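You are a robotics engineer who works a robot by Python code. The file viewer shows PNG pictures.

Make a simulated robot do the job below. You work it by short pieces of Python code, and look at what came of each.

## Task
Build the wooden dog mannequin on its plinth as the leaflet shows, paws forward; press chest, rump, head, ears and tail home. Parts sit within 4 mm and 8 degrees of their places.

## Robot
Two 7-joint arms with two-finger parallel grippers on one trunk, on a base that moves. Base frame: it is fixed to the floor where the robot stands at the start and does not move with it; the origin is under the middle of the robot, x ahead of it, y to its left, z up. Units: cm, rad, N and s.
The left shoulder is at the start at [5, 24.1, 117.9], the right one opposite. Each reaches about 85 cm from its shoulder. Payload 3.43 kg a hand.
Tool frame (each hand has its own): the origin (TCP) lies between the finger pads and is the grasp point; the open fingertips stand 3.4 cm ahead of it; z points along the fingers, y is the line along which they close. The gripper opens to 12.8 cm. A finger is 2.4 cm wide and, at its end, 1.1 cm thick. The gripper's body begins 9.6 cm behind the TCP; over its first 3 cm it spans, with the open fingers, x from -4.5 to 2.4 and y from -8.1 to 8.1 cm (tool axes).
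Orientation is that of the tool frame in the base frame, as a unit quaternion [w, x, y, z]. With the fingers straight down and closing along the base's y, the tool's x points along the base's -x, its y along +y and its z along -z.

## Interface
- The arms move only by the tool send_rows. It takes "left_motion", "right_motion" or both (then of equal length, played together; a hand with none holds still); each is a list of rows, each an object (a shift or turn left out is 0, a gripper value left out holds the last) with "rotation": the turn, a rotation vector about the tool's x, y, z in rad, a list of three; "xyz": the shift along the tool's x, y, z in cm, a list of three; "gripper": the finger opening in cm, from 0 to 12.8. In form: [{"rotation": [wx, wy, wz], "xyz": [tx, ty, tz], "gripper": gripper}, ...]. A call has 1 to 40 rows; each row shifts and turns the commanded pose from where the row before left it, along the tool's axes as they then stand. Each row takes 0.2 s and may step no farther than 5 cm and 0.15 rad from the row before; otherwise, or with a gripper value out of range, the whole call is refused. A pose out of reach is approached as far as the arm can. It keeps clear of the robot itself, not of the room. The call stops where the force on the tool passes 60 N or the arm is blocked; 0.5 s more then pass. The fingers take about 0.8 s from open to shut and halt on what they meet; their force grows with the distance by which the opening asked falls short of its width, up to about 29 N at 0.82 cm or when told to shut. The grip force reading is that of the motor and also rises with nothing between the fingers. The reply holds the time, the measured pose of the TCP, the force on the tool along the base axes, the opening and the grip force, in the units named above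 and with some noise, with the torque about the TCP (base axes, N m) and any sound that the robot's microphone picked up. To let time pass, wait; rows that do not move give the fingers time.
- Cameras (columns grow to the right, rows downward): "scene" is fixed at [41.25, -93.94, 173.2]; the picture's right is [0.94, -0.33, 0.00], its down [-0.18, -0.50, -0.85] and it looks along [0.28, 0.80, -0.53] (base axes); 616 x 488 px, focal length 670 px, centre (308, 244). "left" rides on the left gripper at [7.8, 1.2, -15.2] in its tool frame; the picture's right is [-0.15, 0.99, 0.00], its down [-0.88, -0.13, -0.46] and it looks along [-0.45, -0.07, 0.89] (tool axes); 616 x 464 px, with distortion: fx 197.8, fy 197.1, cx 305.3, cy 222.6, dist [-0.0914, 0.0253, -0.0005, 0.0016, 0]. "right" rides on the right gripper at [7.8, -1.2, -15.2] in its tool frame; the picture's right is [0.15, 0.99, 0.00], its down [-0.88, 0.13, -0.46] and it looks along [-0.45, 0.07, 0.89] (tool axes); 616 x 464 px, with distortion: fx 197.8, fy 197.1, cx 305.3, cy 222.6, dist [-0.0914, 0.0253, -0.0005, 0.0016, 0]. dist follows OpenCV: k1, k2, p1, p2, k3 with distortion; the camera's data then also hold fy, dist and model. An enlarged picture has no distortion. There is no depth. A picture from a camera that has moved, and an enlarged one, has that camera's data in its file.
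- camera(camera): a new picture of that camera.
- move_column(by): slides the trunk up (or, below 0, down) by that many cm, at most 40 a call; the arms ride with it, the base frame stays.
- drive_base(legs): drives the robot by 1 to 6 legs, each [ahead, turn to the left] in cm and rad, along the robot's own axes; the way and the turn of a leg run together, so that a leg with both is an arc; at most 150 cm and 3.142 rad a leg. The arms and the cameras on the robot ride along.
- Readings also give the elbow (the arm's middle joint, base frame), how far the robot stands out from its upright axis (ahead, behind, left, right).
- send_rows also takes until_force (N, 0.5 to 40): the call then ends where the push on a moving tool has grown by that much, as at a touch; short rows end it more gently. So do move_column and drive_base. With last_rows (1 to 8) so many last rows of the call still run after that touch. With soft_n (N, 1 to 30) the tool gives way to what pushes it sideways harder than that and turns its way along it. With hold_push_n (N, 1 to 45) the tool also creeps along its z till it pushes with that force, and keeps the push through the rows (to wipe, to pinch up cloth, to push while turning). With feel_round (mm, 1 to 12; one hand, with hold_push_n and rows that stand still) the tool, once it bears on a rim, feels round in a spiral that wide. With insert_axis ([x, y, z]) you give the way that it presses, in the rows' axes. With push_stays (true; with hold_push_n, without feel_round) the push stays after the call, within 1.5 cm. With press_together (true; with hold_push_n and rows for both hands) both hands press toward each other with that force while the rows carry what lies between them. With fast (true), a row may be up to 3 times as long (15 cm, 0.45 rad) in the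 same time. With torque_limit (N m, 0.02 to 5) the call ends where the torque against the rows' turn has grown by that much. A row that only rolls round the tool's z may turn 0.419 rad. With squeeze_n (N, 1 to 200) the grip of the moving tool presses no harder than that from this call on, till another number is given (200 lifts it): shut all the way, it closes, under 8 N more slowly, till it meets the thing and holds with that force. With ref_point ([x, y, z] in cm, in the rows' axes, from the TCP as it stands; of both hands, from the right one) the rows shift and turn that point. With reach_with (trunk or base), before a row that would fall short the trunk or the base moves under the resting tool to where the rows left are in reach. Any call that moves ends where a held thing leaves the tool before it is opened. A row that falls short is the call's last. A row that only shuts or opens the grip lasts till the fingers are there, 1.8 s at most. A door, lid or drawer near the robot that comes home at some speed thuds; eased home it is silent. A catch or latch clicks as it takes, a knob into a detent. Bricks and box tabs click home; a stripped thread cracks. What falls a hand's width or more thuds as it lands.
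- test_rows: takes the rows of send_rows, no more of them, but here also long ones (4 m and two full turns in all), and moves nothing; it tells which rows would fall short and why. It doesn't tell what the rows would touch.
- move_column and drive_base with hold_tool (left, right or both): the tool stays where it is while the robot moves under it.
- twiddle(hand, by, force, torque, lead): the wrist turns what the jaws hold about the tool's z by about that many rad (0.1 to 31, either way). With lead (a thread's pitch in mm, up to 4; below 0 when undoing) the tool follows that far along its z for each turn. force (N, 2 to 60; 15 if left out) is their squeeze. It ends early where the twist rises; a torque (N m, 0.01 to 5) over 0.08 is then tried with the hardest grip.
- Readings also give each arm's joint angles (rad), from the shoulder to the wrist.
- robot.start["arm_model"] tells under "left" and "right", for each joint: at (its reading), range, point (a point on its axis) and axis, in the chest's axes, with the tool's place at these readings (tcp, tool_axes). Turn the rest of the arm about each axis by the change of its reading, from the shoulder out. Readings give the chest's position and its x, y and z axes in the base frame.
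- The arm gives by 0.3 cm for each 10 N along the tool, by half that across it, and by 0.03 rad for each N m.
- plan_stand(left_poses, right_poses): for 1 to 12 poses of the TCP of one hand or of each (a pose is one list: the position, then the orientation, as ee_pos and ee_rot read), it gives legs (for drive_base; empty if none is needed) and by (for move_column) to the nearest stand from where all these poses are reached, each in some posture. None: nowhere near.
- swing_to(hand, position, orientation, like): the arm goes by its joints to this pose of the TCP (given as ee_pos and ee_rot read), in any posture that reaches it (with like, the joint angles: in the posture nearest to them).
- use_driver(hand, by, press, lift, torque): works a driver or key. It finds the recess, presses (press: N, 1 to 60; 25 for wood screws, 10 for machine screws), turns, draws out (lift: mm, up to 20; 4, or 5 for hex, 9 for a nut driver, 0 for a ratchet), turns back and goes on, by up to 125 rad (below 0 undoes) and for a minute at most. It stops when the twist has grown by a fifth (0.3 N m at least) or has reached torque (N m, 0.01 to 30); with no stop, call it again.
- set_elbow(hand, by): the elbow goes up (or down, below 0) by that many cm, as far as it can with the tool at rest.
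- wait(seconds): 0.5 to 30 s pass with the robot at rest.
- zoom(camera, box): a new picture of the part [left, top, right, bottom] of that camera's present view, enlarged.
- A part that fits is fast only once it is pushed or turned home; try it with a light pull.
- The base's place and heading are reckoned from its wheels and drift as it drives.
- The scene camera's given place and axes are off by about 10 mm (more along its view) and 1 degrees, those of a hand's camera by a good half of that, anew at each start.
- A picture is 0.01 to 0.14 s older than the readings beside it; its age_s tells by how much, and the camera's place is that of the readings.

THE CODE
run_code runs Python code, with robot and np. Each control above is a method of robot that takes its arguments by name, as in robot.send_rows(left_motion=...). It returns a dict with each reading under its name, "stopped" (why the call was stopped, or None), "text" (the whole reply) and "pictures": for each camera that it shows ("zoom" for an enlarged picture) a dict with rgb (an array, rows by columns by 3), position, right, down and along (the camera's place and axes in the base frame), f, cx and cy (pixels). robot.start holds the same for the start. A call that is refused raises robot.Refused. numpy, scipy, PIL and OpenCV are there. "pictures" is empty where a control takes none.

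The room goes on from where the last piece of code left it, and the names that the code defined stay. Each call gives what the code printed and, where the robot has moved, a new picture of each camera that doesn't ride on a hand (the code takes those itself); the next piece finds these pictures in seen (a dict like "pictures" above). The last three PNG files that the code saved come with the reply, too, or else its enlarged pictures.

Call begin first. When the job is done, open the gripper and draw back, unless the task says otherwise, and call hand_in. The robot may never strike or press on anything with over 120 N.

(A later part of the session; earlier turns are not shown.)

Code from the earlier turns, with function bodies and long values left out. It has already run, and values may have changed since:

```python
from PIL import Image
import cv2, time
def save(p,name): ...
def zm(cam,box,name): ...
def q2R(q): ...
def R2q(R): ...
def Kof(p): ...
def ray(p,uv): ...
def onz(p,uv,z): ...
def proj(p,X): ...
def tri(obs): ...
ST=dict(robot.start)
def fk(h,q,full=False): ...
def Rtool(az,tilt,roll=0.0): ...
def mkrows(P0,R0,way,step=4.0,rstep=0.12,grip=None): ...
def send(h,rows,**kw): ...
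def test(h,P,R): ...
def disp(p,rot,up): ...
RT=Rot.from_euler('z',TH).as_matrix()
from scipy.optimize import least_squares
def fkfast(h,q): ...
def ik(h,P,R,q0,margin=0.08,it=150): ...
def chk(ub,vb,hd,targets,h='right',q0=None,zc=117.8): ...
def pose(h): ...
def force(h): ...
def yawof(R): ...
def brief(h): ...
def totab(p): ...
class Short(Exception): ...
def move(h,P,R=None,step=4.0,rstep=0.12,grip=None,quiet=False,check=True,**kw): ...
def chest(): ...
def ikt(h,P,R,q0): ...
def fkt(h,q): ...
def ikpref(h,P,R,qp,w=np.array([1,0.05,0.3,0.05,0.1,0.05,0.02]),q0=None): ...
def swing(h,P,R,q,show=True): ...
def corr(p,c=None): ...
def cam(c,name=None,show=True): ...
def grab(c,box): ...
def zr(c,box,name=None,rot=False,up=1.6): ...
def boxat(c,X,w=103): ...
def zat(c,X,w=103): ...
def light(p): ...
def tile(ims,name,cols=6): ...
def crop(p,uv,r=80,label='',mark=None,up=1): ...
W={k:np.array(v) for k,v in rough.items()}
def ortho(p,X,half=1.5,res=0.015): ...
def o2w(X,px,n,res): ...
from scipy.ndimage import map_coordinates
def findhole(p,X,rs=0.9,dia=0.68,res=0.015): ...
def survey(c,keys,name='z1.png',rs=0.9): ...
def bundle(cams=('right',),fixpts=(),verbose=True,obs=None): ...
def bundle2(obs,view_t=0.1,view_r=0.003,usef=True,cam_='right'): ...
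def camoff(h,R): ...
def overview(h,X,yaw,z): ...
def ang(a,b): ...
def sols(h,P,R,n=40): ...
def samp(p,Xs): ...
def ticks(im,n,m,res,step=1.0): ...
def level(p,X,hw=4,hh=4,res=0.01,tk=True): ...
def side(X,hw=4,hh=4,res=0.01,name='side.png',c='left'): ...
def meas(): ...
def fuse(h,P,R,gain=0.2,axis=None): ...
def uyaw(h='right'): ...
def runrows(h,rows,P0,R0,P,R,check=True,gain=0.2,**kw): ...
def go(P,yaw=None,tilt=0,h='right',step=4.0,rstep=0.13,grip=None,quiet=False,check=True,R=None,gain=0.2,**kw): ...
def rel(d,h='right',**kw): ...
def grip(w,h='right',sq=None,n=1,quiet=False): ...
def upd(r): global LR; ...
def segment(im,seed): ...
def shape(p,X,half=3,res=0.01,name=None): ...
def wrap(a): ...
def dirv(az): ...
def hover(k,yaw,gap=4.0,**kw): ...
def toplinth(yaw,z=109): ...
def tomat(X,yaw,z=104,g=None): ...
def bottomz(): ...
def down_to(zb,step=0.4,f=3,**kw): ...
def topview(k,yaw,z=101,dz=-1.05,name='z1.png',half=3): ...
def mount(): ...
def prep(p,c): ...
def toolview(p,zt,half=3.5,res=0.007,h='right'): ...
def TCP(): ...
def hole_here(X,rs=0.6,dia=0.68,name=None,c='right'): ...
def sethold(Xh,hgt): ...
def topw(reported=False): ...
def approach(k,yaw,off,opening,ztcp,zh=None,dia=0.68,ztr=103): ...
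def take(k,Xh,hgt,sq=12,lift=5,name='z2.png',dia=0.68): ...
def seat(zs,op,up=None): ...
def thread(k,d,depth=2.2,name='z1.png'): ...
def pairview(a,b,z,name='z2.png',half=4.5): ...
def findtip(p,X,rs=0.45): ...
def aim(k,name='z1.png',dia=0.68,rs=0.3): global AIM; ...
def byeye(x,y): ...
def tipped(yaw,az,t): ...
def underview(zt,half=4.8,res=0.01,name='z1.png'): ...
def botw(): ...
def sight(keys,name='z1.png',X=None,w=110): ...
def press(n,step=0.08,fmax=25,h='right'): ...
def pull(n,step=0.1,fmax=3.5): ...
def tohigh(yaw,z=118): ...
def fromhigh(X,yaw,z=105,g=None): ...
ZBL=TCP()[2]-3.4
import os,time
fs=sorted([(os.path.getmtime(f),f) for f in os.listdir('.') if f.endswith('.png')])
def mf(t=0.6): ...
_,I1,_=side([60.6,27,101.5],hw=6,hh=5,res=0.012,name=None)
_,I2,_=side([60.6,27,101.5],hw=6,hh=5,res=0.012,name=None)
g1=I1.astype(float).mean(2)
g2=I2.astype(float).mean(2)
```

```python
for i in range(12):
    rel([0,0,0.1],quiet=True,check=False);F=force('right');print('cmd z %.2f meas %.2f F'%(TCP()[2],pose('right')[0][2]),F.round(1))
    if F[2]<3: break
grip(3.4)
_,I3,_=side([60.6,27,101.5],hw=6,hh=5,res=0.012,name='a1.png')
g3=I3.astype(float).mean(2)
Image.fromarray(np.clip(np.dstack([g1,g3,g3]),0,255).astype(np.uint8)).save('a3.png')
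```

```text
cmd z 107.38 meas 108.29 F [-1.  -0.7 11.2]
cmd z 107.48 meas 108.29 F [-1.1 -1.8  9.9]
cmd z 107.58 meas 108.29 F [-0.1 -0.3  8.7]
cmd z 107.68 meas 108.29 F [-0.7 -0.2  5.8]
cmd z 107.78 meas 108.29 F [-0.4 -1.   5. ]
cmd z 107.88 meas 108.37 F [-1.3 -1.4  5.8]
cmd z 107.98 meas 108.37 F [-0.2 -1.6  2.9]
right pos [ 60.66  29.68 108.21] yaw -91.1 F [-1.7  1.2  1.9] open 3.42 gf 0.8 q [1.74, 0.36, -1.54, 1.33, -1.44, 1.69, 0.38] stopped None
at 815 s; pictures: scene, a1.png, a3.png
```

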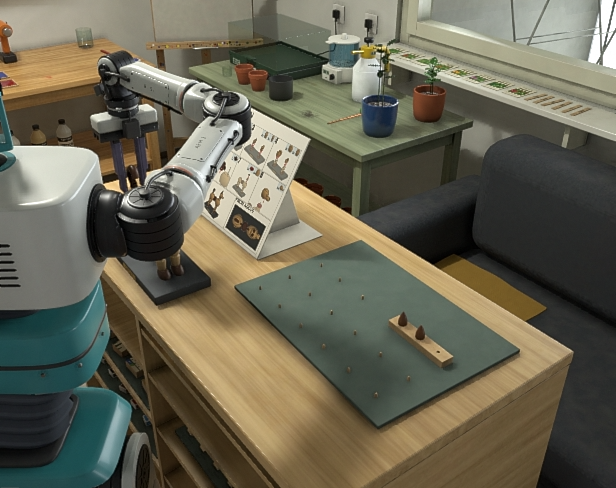

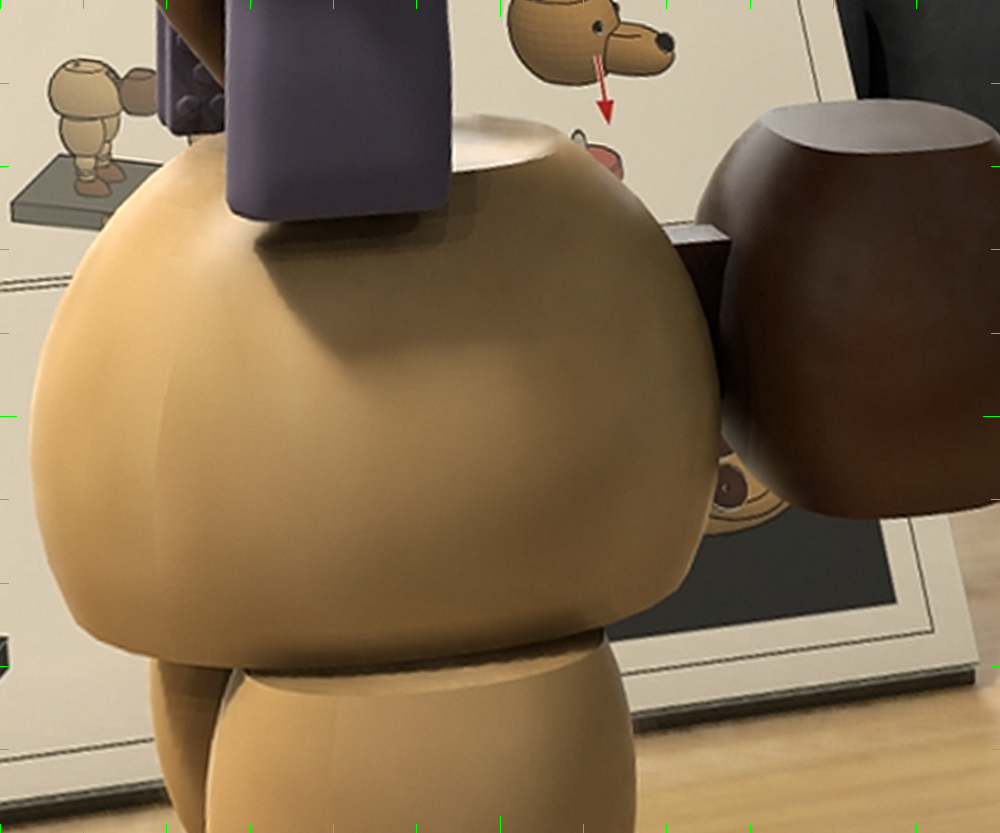

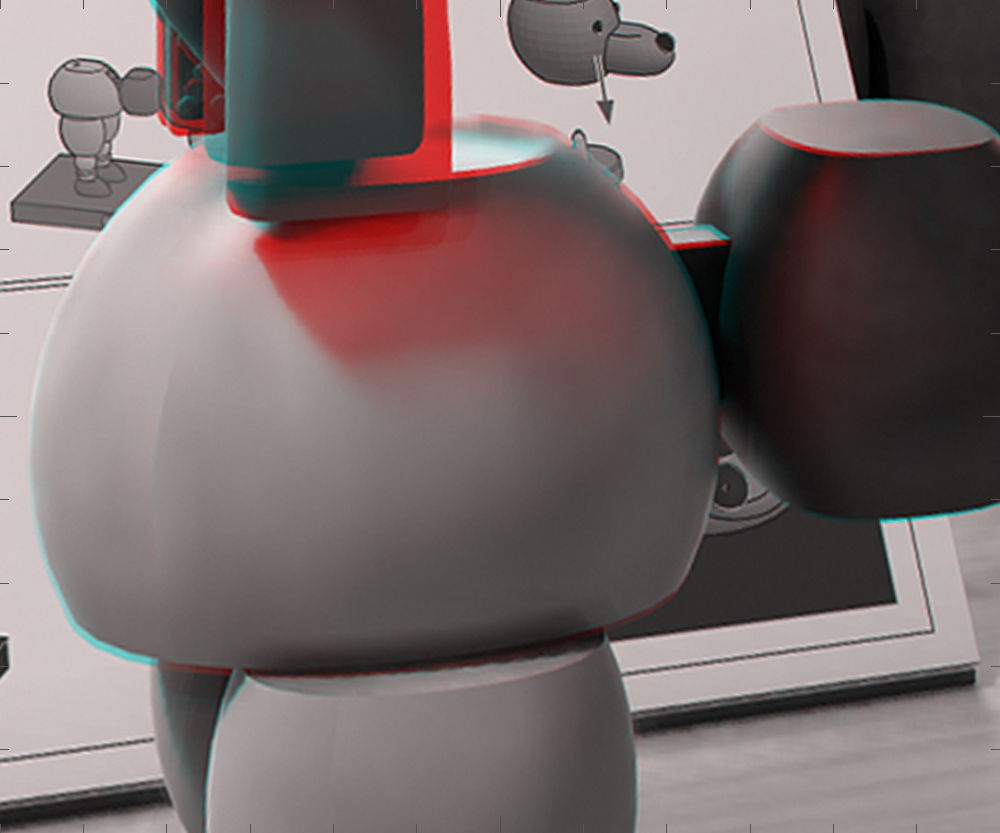

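```python
rel([0,0,1.0],step=0.5); rel([0,0,7.5],step=2)
_,I4,_=side([60.6,26,105],hw=8,hh=7,res=0.016,name='a1.png')
p2=cam('right',show=False);z=zat('right',[60.7,28.7,107],160);Image.fromarray(z['rgb']).save('rz.png')
```

```text
right pos [ 60.87  29.64 108.92] yaw -91.1 F [ 0.4  0.3 -0.3] open 3.4 gf 0.0 q [1.75, 0.35, -1.54, 1.32, -1.43, 1.7, 0.38] stopped None err [ 0.12 -0.06 -0.06]
right pos [ 60.88  29.68 116.55] yaw -91.1 F [ 0.   0.4 -0.6] open 3.4 gf 0.1 q [1.87, 0.3, -1.48, 1.2, -1.36, 1.84, 0.33] stopped None err [ 0.12 -0.02  0.07]
at 817 s; pictures: scene, a1.png, rz.png
```

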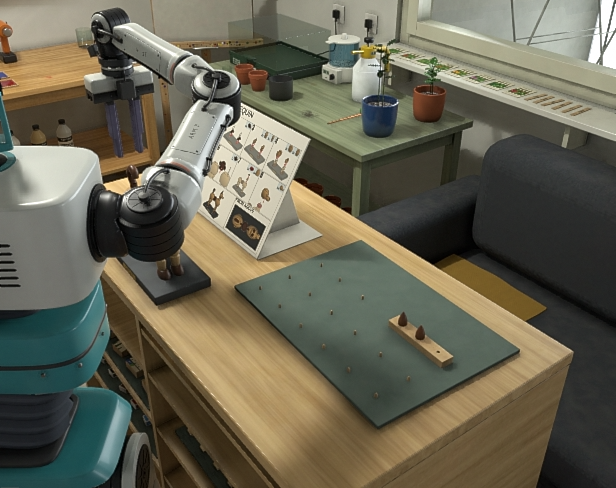

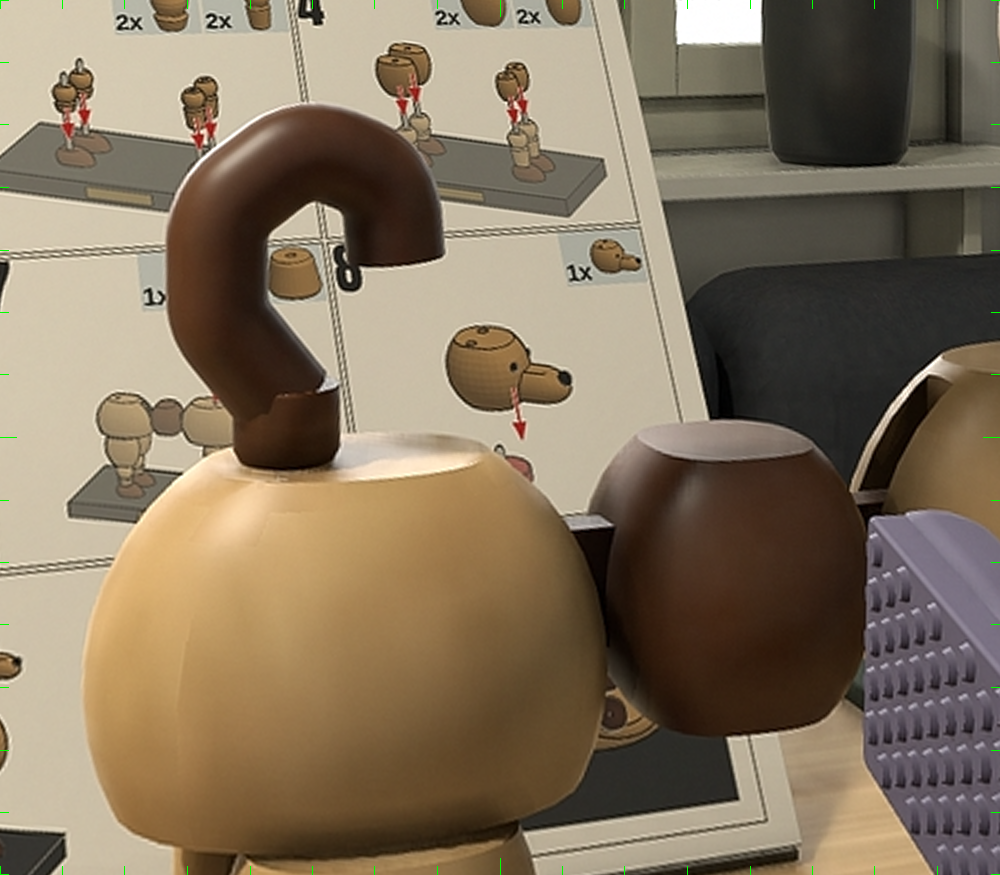

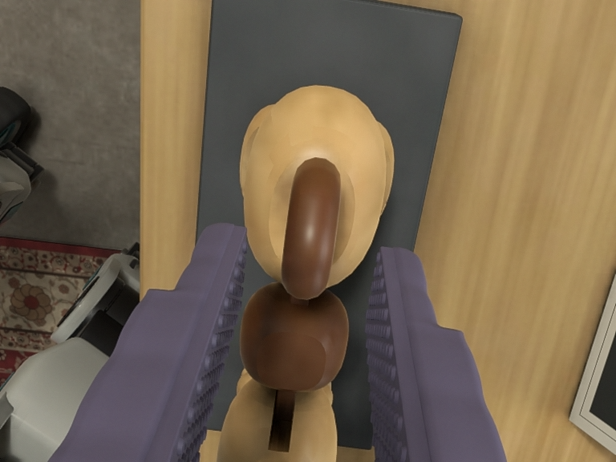

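```python
go([60.75,29.7,120],quiet=True); go([61.4,20,120.5],-70,quiet=True); go([61.4,14.1,120.5],-1.2)
go([43,24,115],h='left',R=Rtool(-22,108,180))
for k in ('earF','earN'):
    X,p=hole_here(W[k],0.5,0.66,name=k+'.png')
_,I4,_=side([60.4,14.1,114],hw=6,hh=5,res=0.012,name='a1.png')
```

```text
right pos [ 61.45  14.11 120.53] yaw -1.0 F [ 0.2 -0.4 -0.3] open 3.4 gf 0.0 q [2.12, 0.74, -1.57, 1.77, -1.09, 1.84, -1.08] stopped None err [0.05 0.01 0.03]
left pos [ 42.91  23.86 115.01] yaw 157.9 F [-0.1 -0.3  0.4] open 12.8 gf 0.0 q [0.27, 0.79, -0.61, 2.21, -0.55, 0.44, -1.63] stopped None err [-0.09 -0.14  0.01]
hole [ 61.43  14.17 113.53] dia 0.661 rel tcp [ 0.02  0.07 -6.98]
hole [ 59.33  14.22 113.53] dia 0.661 rel tcp [-2.08  0.11 -6.98]
at 822 s; pictures: scene, earF.png, earN.png, a1.png
```

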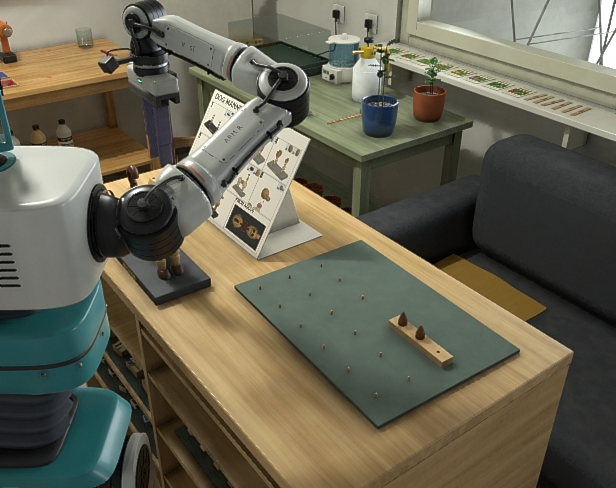

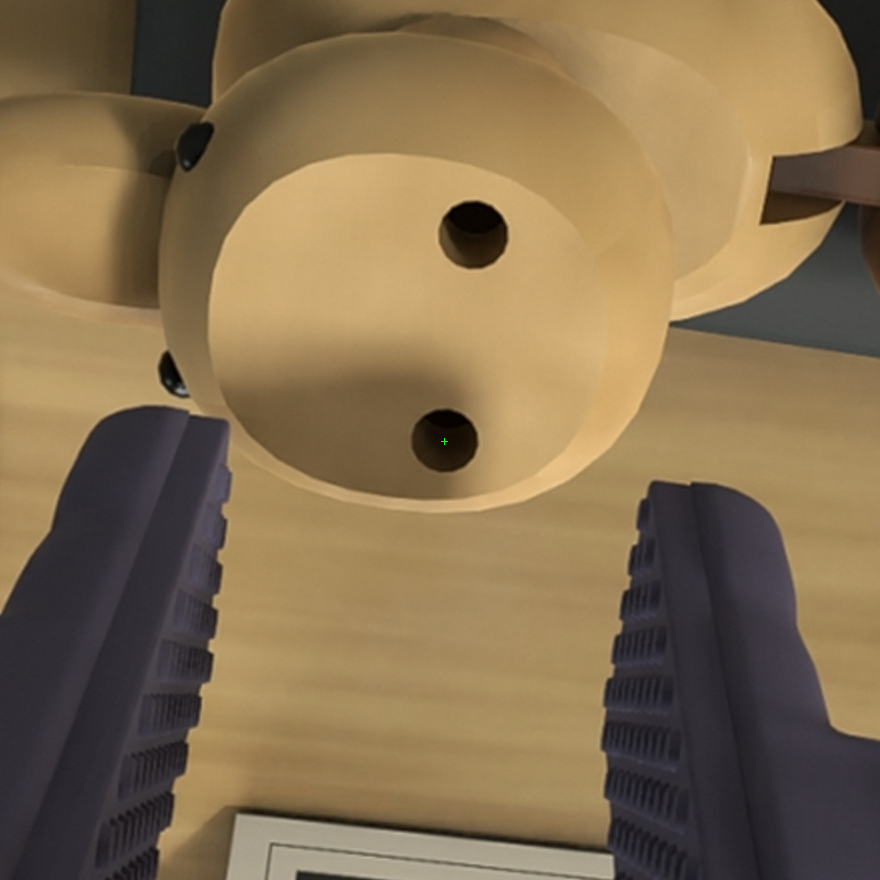

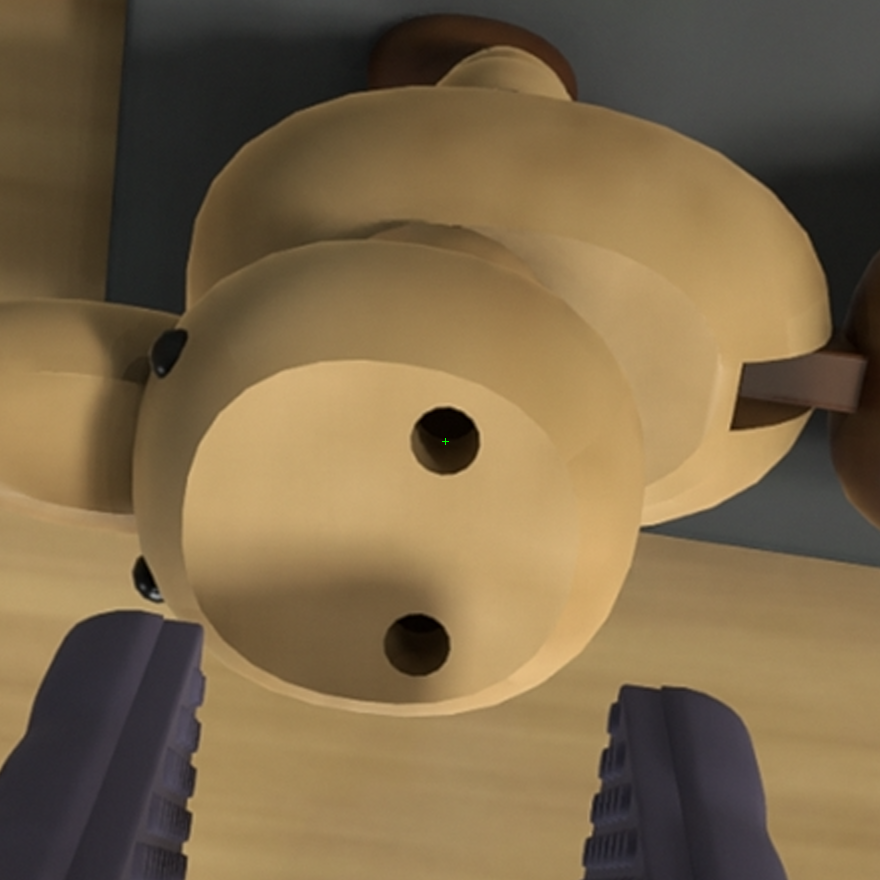

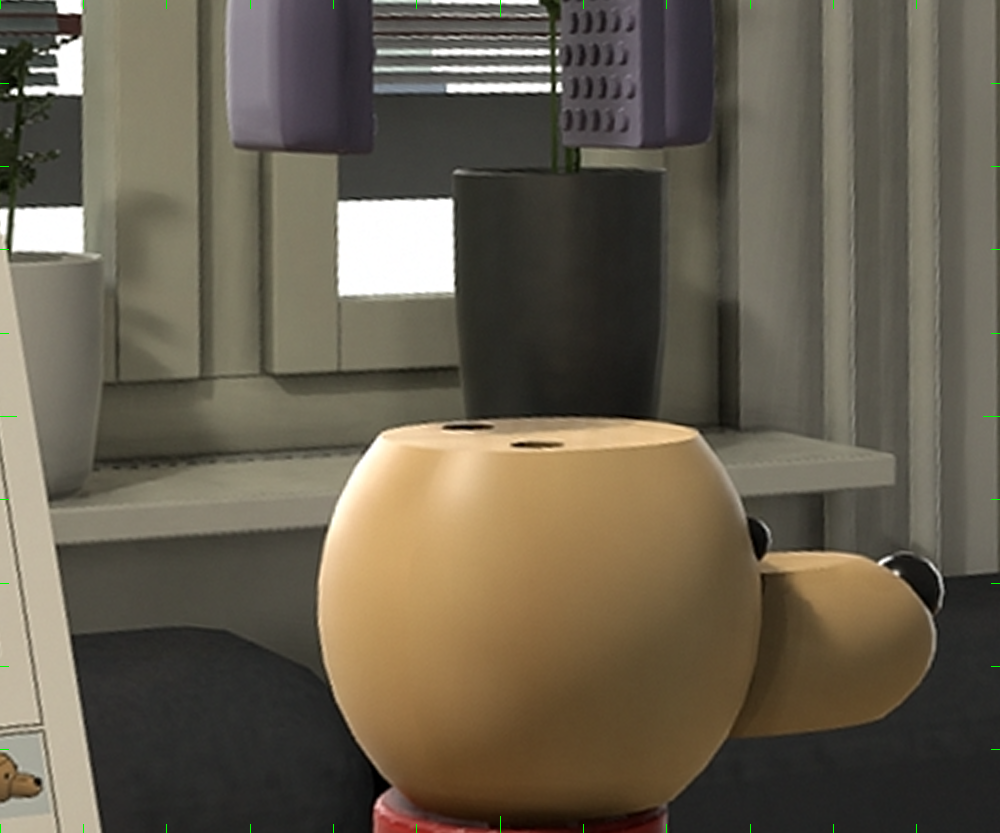

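```python
go([63,4,120.5],-20,quiet=True)
fromhigh([89.5,-28.35],-91,z=101,g=3.6)
print(brief('right'))
p0=cam('right',show=False);z=zat('right',[89.5,-29.5,91.5],130);Image.fromarray(z['rgb']).save('rz.png')
Xh,ph=hole_here([89.08,-38.27,ZBL],0.6,0.66)
```

```text
right pos [ 89.56 -28.42 101.18] yaw -91.0 F [-0.4 -0.1  0. ] open 3.61 gf 0.1 q [1.79, 1.96, -1.63, 1.58, -1.65, 1.72, -0.99] stopped None
hole [ 89.1  -38.33  90.39] dia 0.654 rel tcp [ -0.41  -9.96 -10.65]
at 828 s; pictures: scene, rz.png
```

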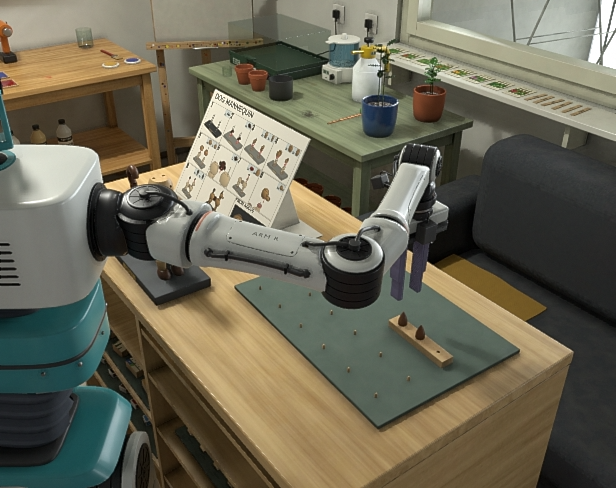

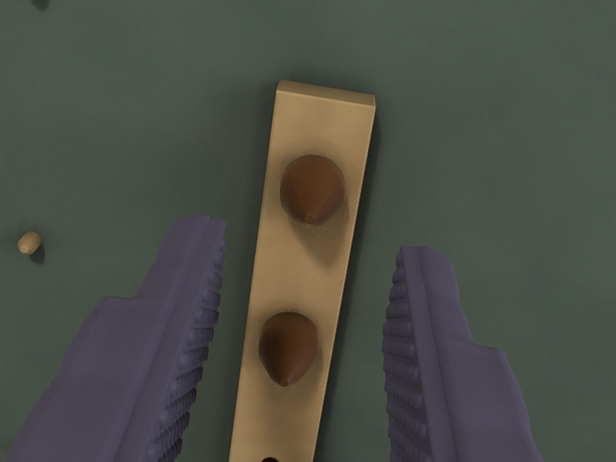

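```python
def earc(X,name=None):
    X=np.array([X[0],X[1],ZBL+0.5]);cam('right',show=False);p=zat('right',X,80);res=0.008;im=ortho(p,X,1.8,res);n=im.shape[0]
    g=cv2.GaussianBlur(im[...,1].astype(np.float32),(0,0),1.5);c=np.array([n/2,n/2]);rr=0.925/res
    d=p['position']-X;dd=np.array([-d[1],-d[0]]);a0=np.arctan2(dd[1],dd[0])
    for it in range(3):
        E=[];t=np.arange(rr*0.7,rr*1.3,0.25) if it==0 else np.arange(rr*0.9,rr*1.1,0.25)
        for a in a0+np.radians(np.linspace(-105,105,50)):
            v=map_coordinates(np.log(g+5),[c[1]+t*np.sin(a),c[0]+t*np.cos(a)],order=1);j=np.gradient(v).argmax();E.append(c+t[j]*np.array([np.cos(a),np.sin(a)]))
        E=np.array(E);s=least_squares(lambda z:np.linalg.norm(E-z[:2],axis=1)-z[2],np.r_[c,rr],loss='soft_l1',f_scale=0.5);c=s.x[:2];rr=s.x[2]
    C=o2w(X,c,n,res);cv2.circle(im,(int(round(c[0])),int(round(c[1]))),int(round(rr)),(0,255,0),1)
    if name: Image.fromarray(im).save(name)
    print('ear',C.round(2),'dia %.2f'%(2*rr*res),'rel tcp',(C-TCP()).round(2));return C
E1=earc([89.5,-28.35],'e1.png');E2=earc([89.3,-33.3],'e2.png')
```

```text
ear [ 89.42 -28.31  90.89] dia 1.88 rel tcp [ -0.09   0.06 -10.15]
ear [ 89.26 -33.24  90.89] dia 1.88 rel tcp [ -0.25  -4.88 -10.15]
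at 828 s; pictures: e1.png, e2.png
```

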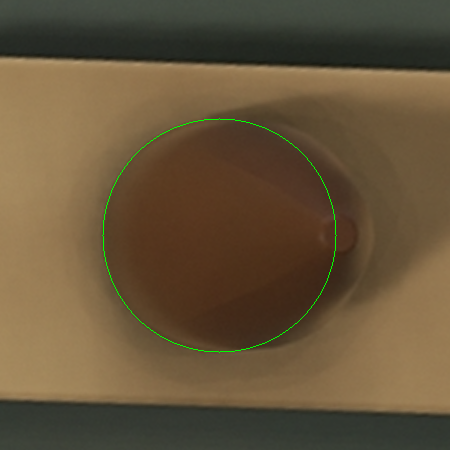

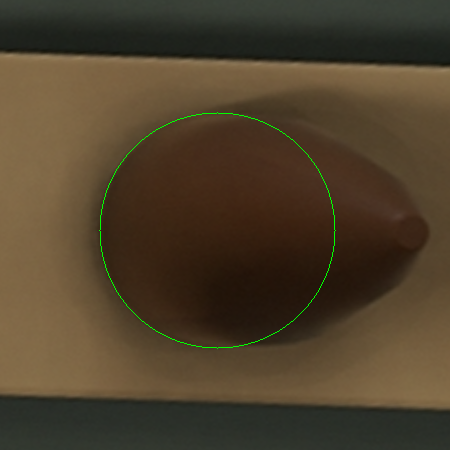

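```python
go([89.42,-28.31,96],-91,step=2.5,quiet=True,grip=3.0)
go([89.42,-28.31,94.0],-91,step=0.5,until_force=4)
go([89.42,-28.31,94.0],-91,step=0.5)
cam('right',show=False);z=zat('right',[89.42,-28.31,91.5],90);Image.fromarray(z['rgb']).save('rz.png')
E1b=earc(E1,'e1.png')
```

```text
right pos [ 89.29 -28.27  93.97] yaw -91.0 F [ 0.3  0.5 -0.4] open 3.0 gf 0.0 q [1.74, 1.97, -1.81, 1.58, -1.64, 1.49, -0.98] stopped None err [-0.13  0.04 -0.03]
right pos [ 89.29 -28.29  93.95] yaw -91.0 F [ 1.1 -0.1 -0.2] open 3.0 gf 0.1 q [1.74, 1.97, -1.81, 1.58, -1.64, 1.49, -0.98] stopped None err [-0.13  0.02 -0.05]
ear [ 89.4  -28.18  90.89] dia 1.70 rel tcp [ 0.01  0.13 -3.1 ]
at 831 s; pictures: scene, rz.png, e1.png
```

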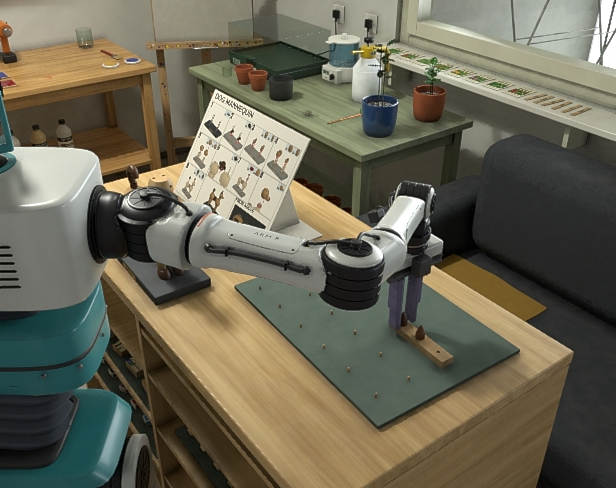

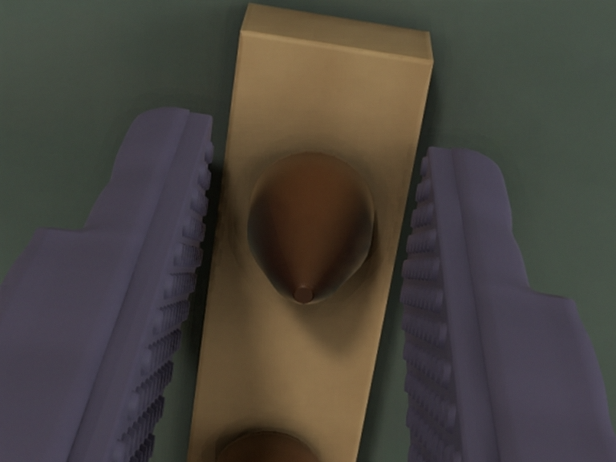

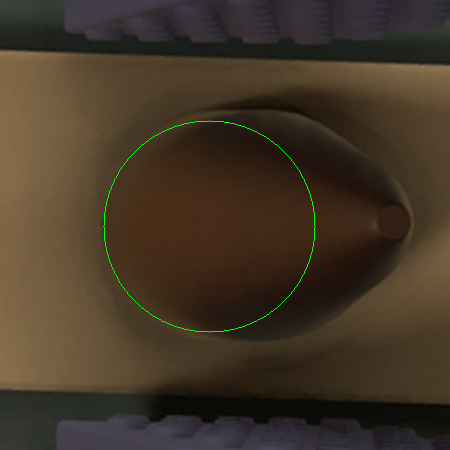

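```python
grip(0,sq=16,n=2)
zg=TCP()[2];Pg=pose('right')[0].copy();print(Pg)
cam('right',show=False);z=zat('right',[89.42,-28.31,91.5],90);Image.fromarray(z['rgb']).save('r0.png')
for i in range(4):
    rel([0,0,0.35],quiet=True);print(pose('right')[0].round(2),force('right').round(1),ST['right_opening'])
    if force('right')[2]<-4:break
else:
    rel([0,0,2.1],step=1)
    Xh,ph=hole_here([89.42,-28.31,ZBL],0.5,0.66,name='h.png')
    z=zat('right',TCP()+[0,0,-2.5],90);Image.fromarray(z['rgb']).save('r1.png')
```

```text
right pos [ 89.31 -28.31  93.94] yaw -91.0 F [-1.   0.5 -0.6] open 1.76 gf 14.2 q [1.74, 1.97, -1.81, 1.58, -1.64, 1.49, -0.98] stopped None
[ 89.312 -28.307  93.94 ]
[ 89.42 -28.33  94.39] [-0.2 -0.4  0.1] 1.76
[ 89.31 -28.21  94.81] [ 0.  -0.3  0.2] 1.76
[ 89.54 -28.35  94.98] [0.5 0.5 0.9] 1.76
[ 89.54 -28.35  95.46] [ 0.2 -0.2 -0.1] 1.76
right pos [ 89.51 -28.33  97.54] yaw -91.0 F [ 0.6  0.1 -0.2] open 1.76 gf 14.6 q [1.78, 1.98, -1.73, 1.59, -1.65, 1.61, -0.98] stopped None err [ 0.11 -0.02  0.05]
hole [ 89.37 -28.35  90.39] dia 0.659 rel tcp [-0.03 -0.05 -7.1 ]
at 836 s; pictures: scene, r0.png, h.png, r1.png
```

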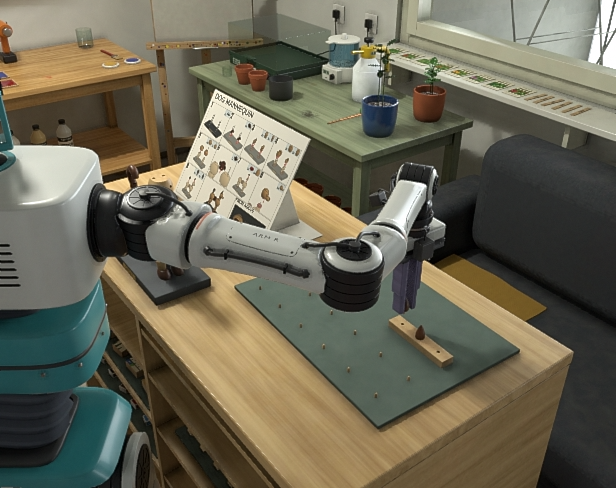

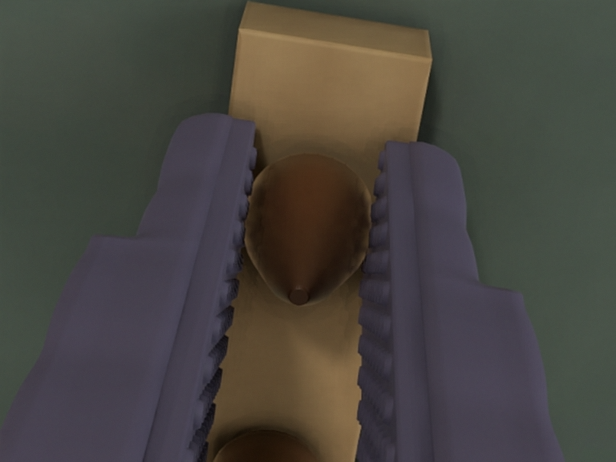

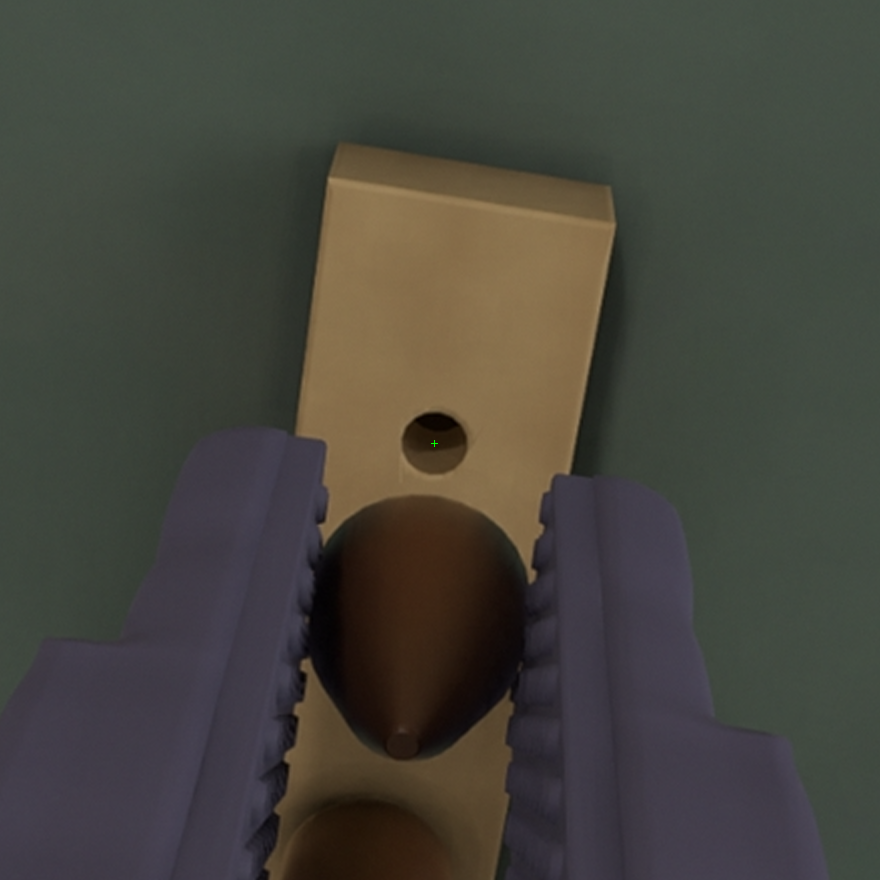

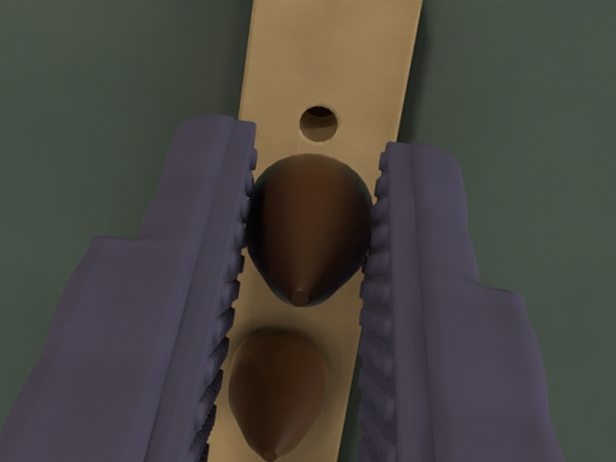

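```python
off=np.array([0.05,-0.03,0])
tohigh(-1.2,z=120.6)
go([61.43-0.05,14.17+0.03,120.6],-1.2,step=2)
X,p=hole_here(W['earF'],0.5,0.66,name='h.png')
_,I4,_=side([61.4,14.15,115.5],hw=3.5,hh=3.5,res=0.008,name='a1.png')
```

```text
right pos [ 61.41  14.2  120.52] yaw -1.2 F [-0.3  0.4  0.4] open 1.76 gf 15.2 q [2.13, 0.74, -1.59, 1.78, -1.09, 1.83, -1.07] stopped None err [ 0.03 -0.   -0.08]
hole [ 61.55  14.12 113.53] dia 0.661 rel tcp [ 0.17 -0.08 -7.05]
at 843 s; pictures: scene, h.png, a1.png
```

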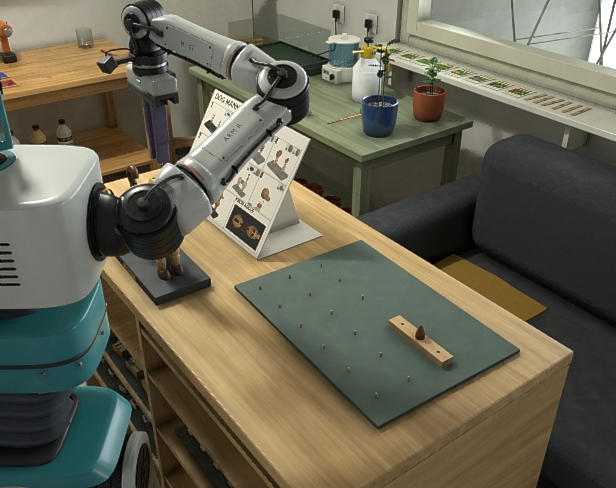

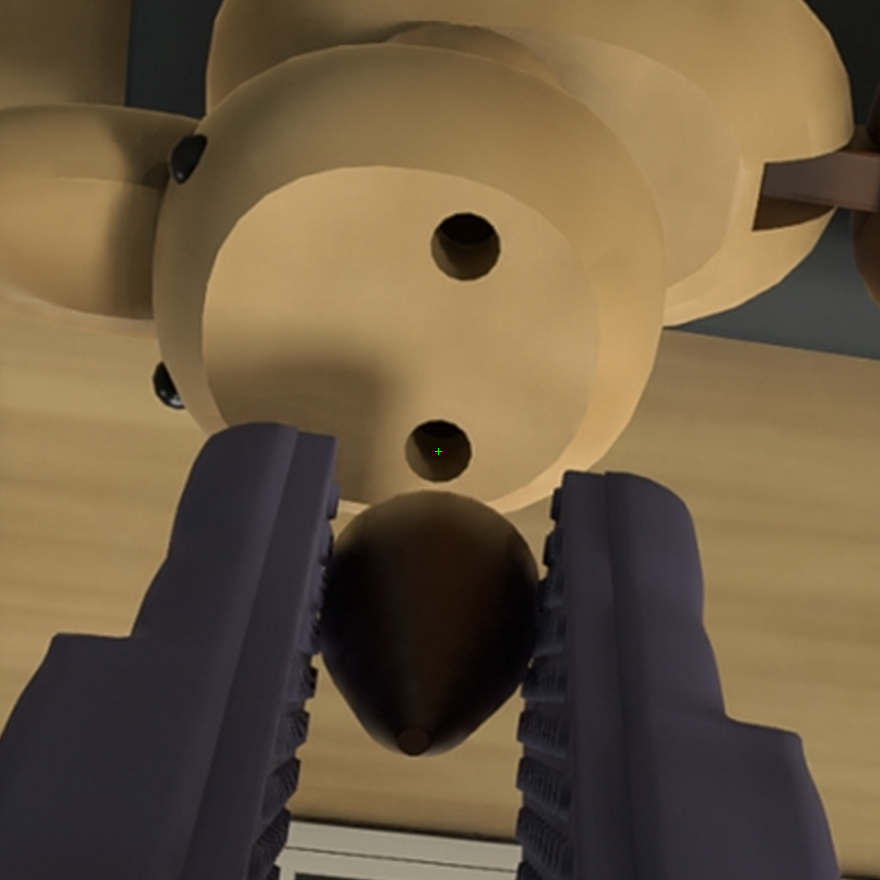

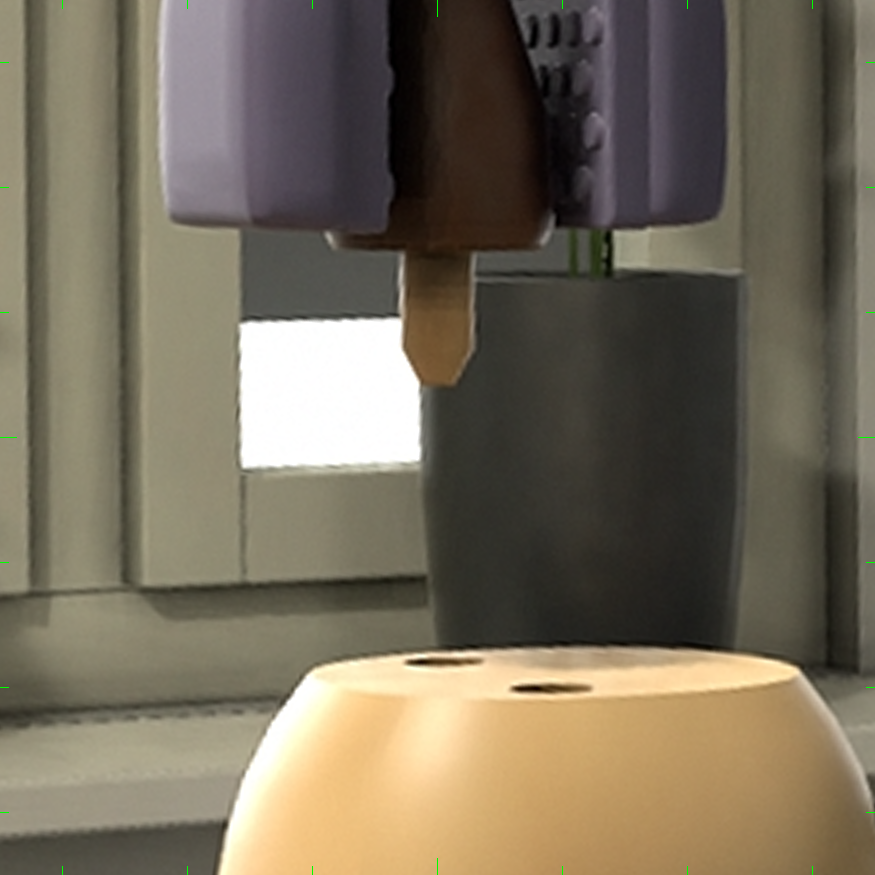

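```python
rel([0.08,-0.06,0],quiet=True)
X,p=hole_here([61.45,14.15,113.65],0.5,0.66)
rel([0,0,118.6-TCP()[2]],step=0.7)
_,I4,_=side([61.4,14.15,114.5],hw=2.5,hh=2,res=0.006,name='a1.png')
```

```text
hole [ 61.47  14.12 113.65] dia 0.656 rel tcp [-0.   -0.02 -6.93]
right pos [ 61.44  14.15 118.68] yaw -1.2 F [0.4 0.2 0. ] open 1.76 gf 14.0 q [2.09, 0.76, -1.6, 1.82, -1.12, 1.79, -1.06] stopped None err [-0.03  0.01  0.08]
at 845 s; pictures: scene, a1.png
```

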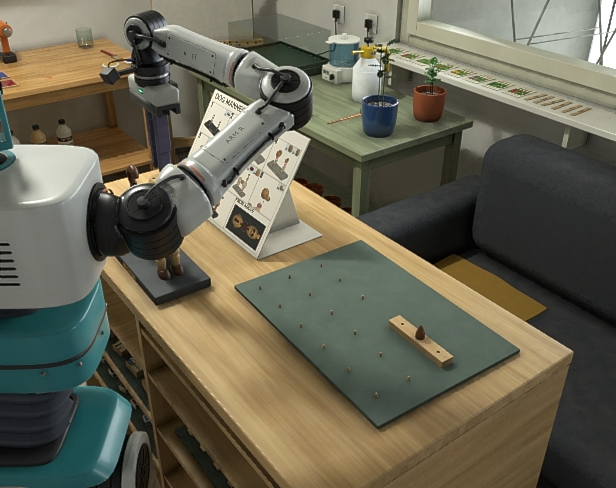

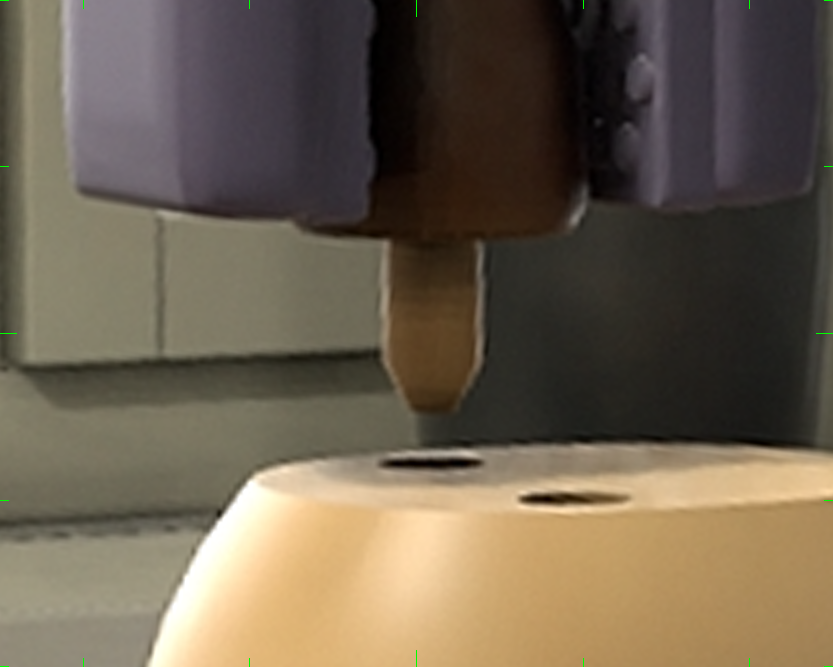

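```python
r=rel([0,0,-0.7],step=0.12,until_force=3)
if not r['stopped']:
    r=rel([0,0,-0.5],step=0.12,until_force=3)
_,I4,_=side([61.4,14.15,114.5],hw=2.5,hh=2,res=0.006,name='a1.png')
```

```text
right pos [ 61.38  14.1  117.84] yaw -1.2 F [-0.9 -0.2  0.6] open 1.76 gf 14.2 q [2.08, 0.77, -1.6, 1.84, -1.13, 1.78, -1.06] stopped None err [-0.09 -0.04 -0.06]
right pos [ 61.44  14.16 117.42] yaw -1.2 F [-2.6  1.9  1. ] open 1.76 gf 14.5 q [2.07, 0.78, -1.6, 1.85, -1.13, 1.77, -1.06] stopped None err [-0.03  0.02  0.02]
at 848 s; pictures: scene, a1.png
```

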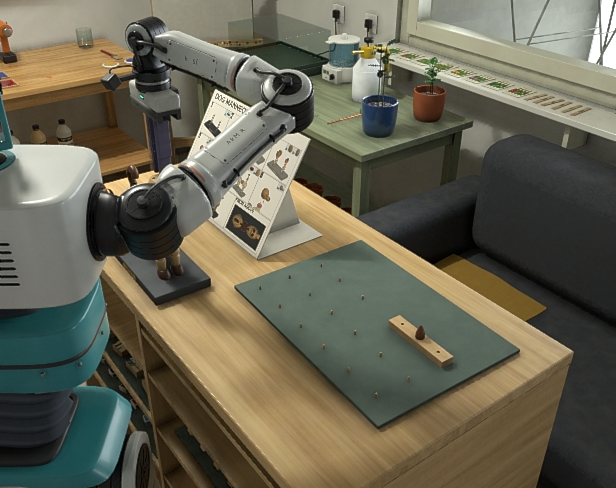

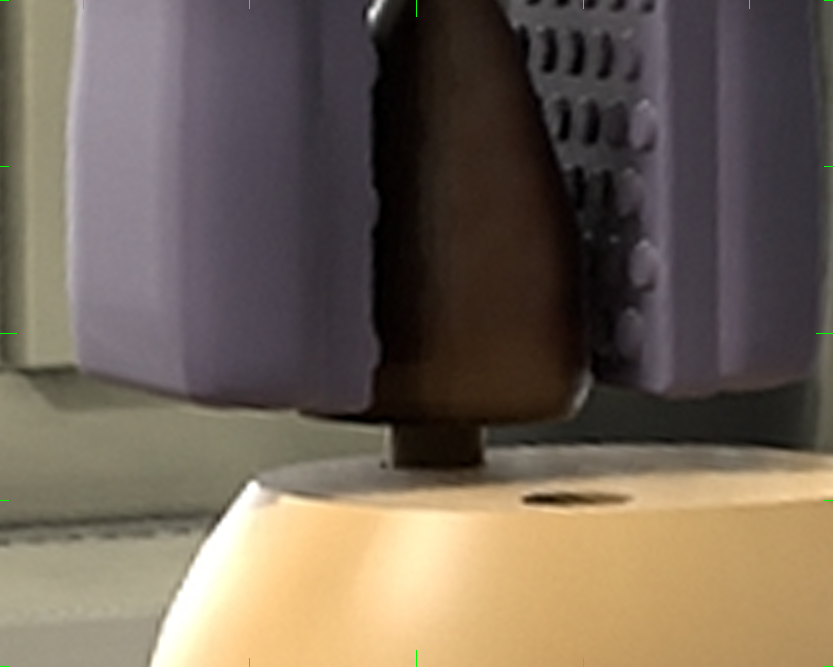

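```python
def heard():
    return ' '.join(str(v) for k,v in LR.items() if k.startswith('heard'))
def press2(n,step=0.08,fmax=14):
    for i in range(n):
        F=force('right');lat=np.clip(F[:2]*0.012,-0.03,0.03)*(np.abs(F[:2])>1.0)
        r=rel([lat[0],lat[1],-step],quiet=True,check=False)
        F=force('right');print('cmd',TCP().round(2),'meas %.2f F'%(pose('right')[0][2]),F.round(1),'open',ST['right_opening'])
        if heard() or F[2]>fmax or r['stopped'] or np.hypot(F[0],F[1])>7: break
rel([-0.05,0.04,0])
press2(14,0.08,13)
_,I4,_=side([61.4,14.15,114.5],hw=2.5,hh=2,res=0.006,name='a1.png')
```

```text
right pos [ 61.39  14.11 117.34] yaw -1.2 F [-0.6 -0.2 -0.7] open 1.76 gf 14.7 q [2.1, 0.77, -1.63, 1.84, -1.12, 1.76, -1.06] stopped None err [-0.02 -0.07 -0.06]
cmd [ 61.42  14.18 117.32] meas 117.14 F [-0.5 -0.5  0.6] open 1.76
cmd [ 61.42  14.18 117.24] meas 117.24 F [-0.7  0.8 -0.1] open 1.76
  >> heard : snap
cmd [ 61.42  14.18 117.16] meas 117.23 F [ 0.1 -0.3  3.1] open 1.76
at 850 s; pictures: scene, a1.png
```

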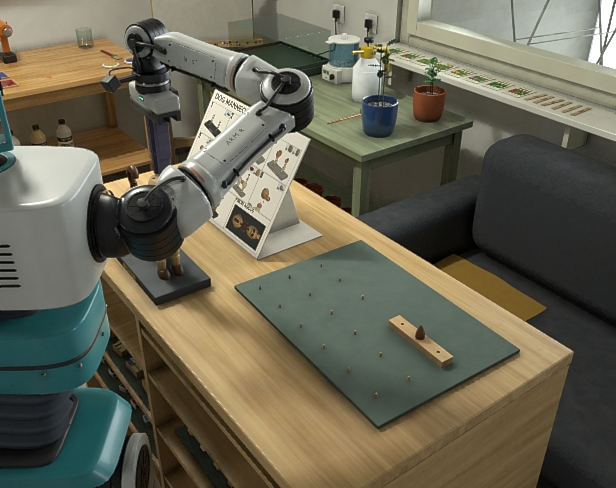

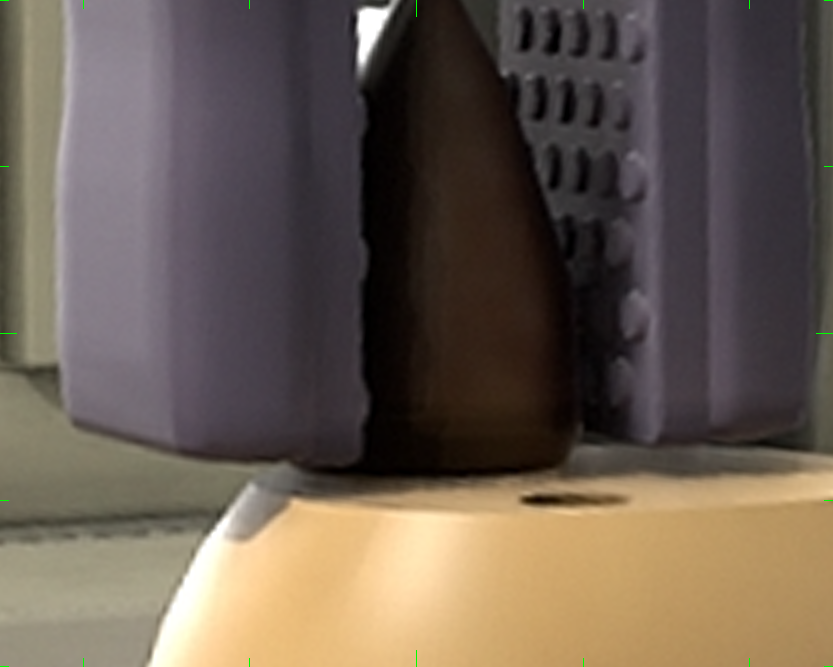

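```python
press2(2,0.08,7)
rel([0,0,0.22],step=0.11)
grip(3.0)
rel([0,0,0.6],step=0.3,quiet=True);rel([0,0,3.2],step=1.2)
_,I4,_=side([60.4,14.15,114],hw=5,hh=4.5,res=0.011,name='a1.png')
X,p=hole_here([59.33,14.2,113.65],0.5,0.66,name='h.png')
```

```text
cmd [ 61.42  14.18 117.08] meas 117.25 F [-1.6 -0.8  2.5] open 1.76
cmd [ 61.4   14.18 117.  ] meas 117.25 F [-0.4  0.   5.2] open 1.76
right pos [ 61.41  14.13 117.25] yaw -1.2 F [ 0.3 -0.1  0.5] open 1.76 gf 14.6 q [2.09, 0.77, -1.63, 1.84, -1.12, 1.76, -1.06] stopped None err [ 0.01 -0.05  0.03]
right pos [ 61.4   14.14 117.25] yaw -1.2 F [0.1 0.4 0.4] open 2.96 gf 0.1 q [2.09, 0.77, -1.63, 1.84, -1.12, 1.76, -1.06] stopped None
right pos [ 61.43  14.13 120.98] yaw -1.2 F [-0.4  0.   0.6] open 2.96 gf 0.1 q [2.14, 0.74, -1.59, 1.76, -1.07, 1.84, -1.08] stopped None err [ 0.03 -0.05 -0.04]
hole [ 59.34  14.28 113.65] dia 0.656 rel tcp [-2.05  0.1  -7.37]
at 854 s; pictures: scene, a1.png, h.png
```

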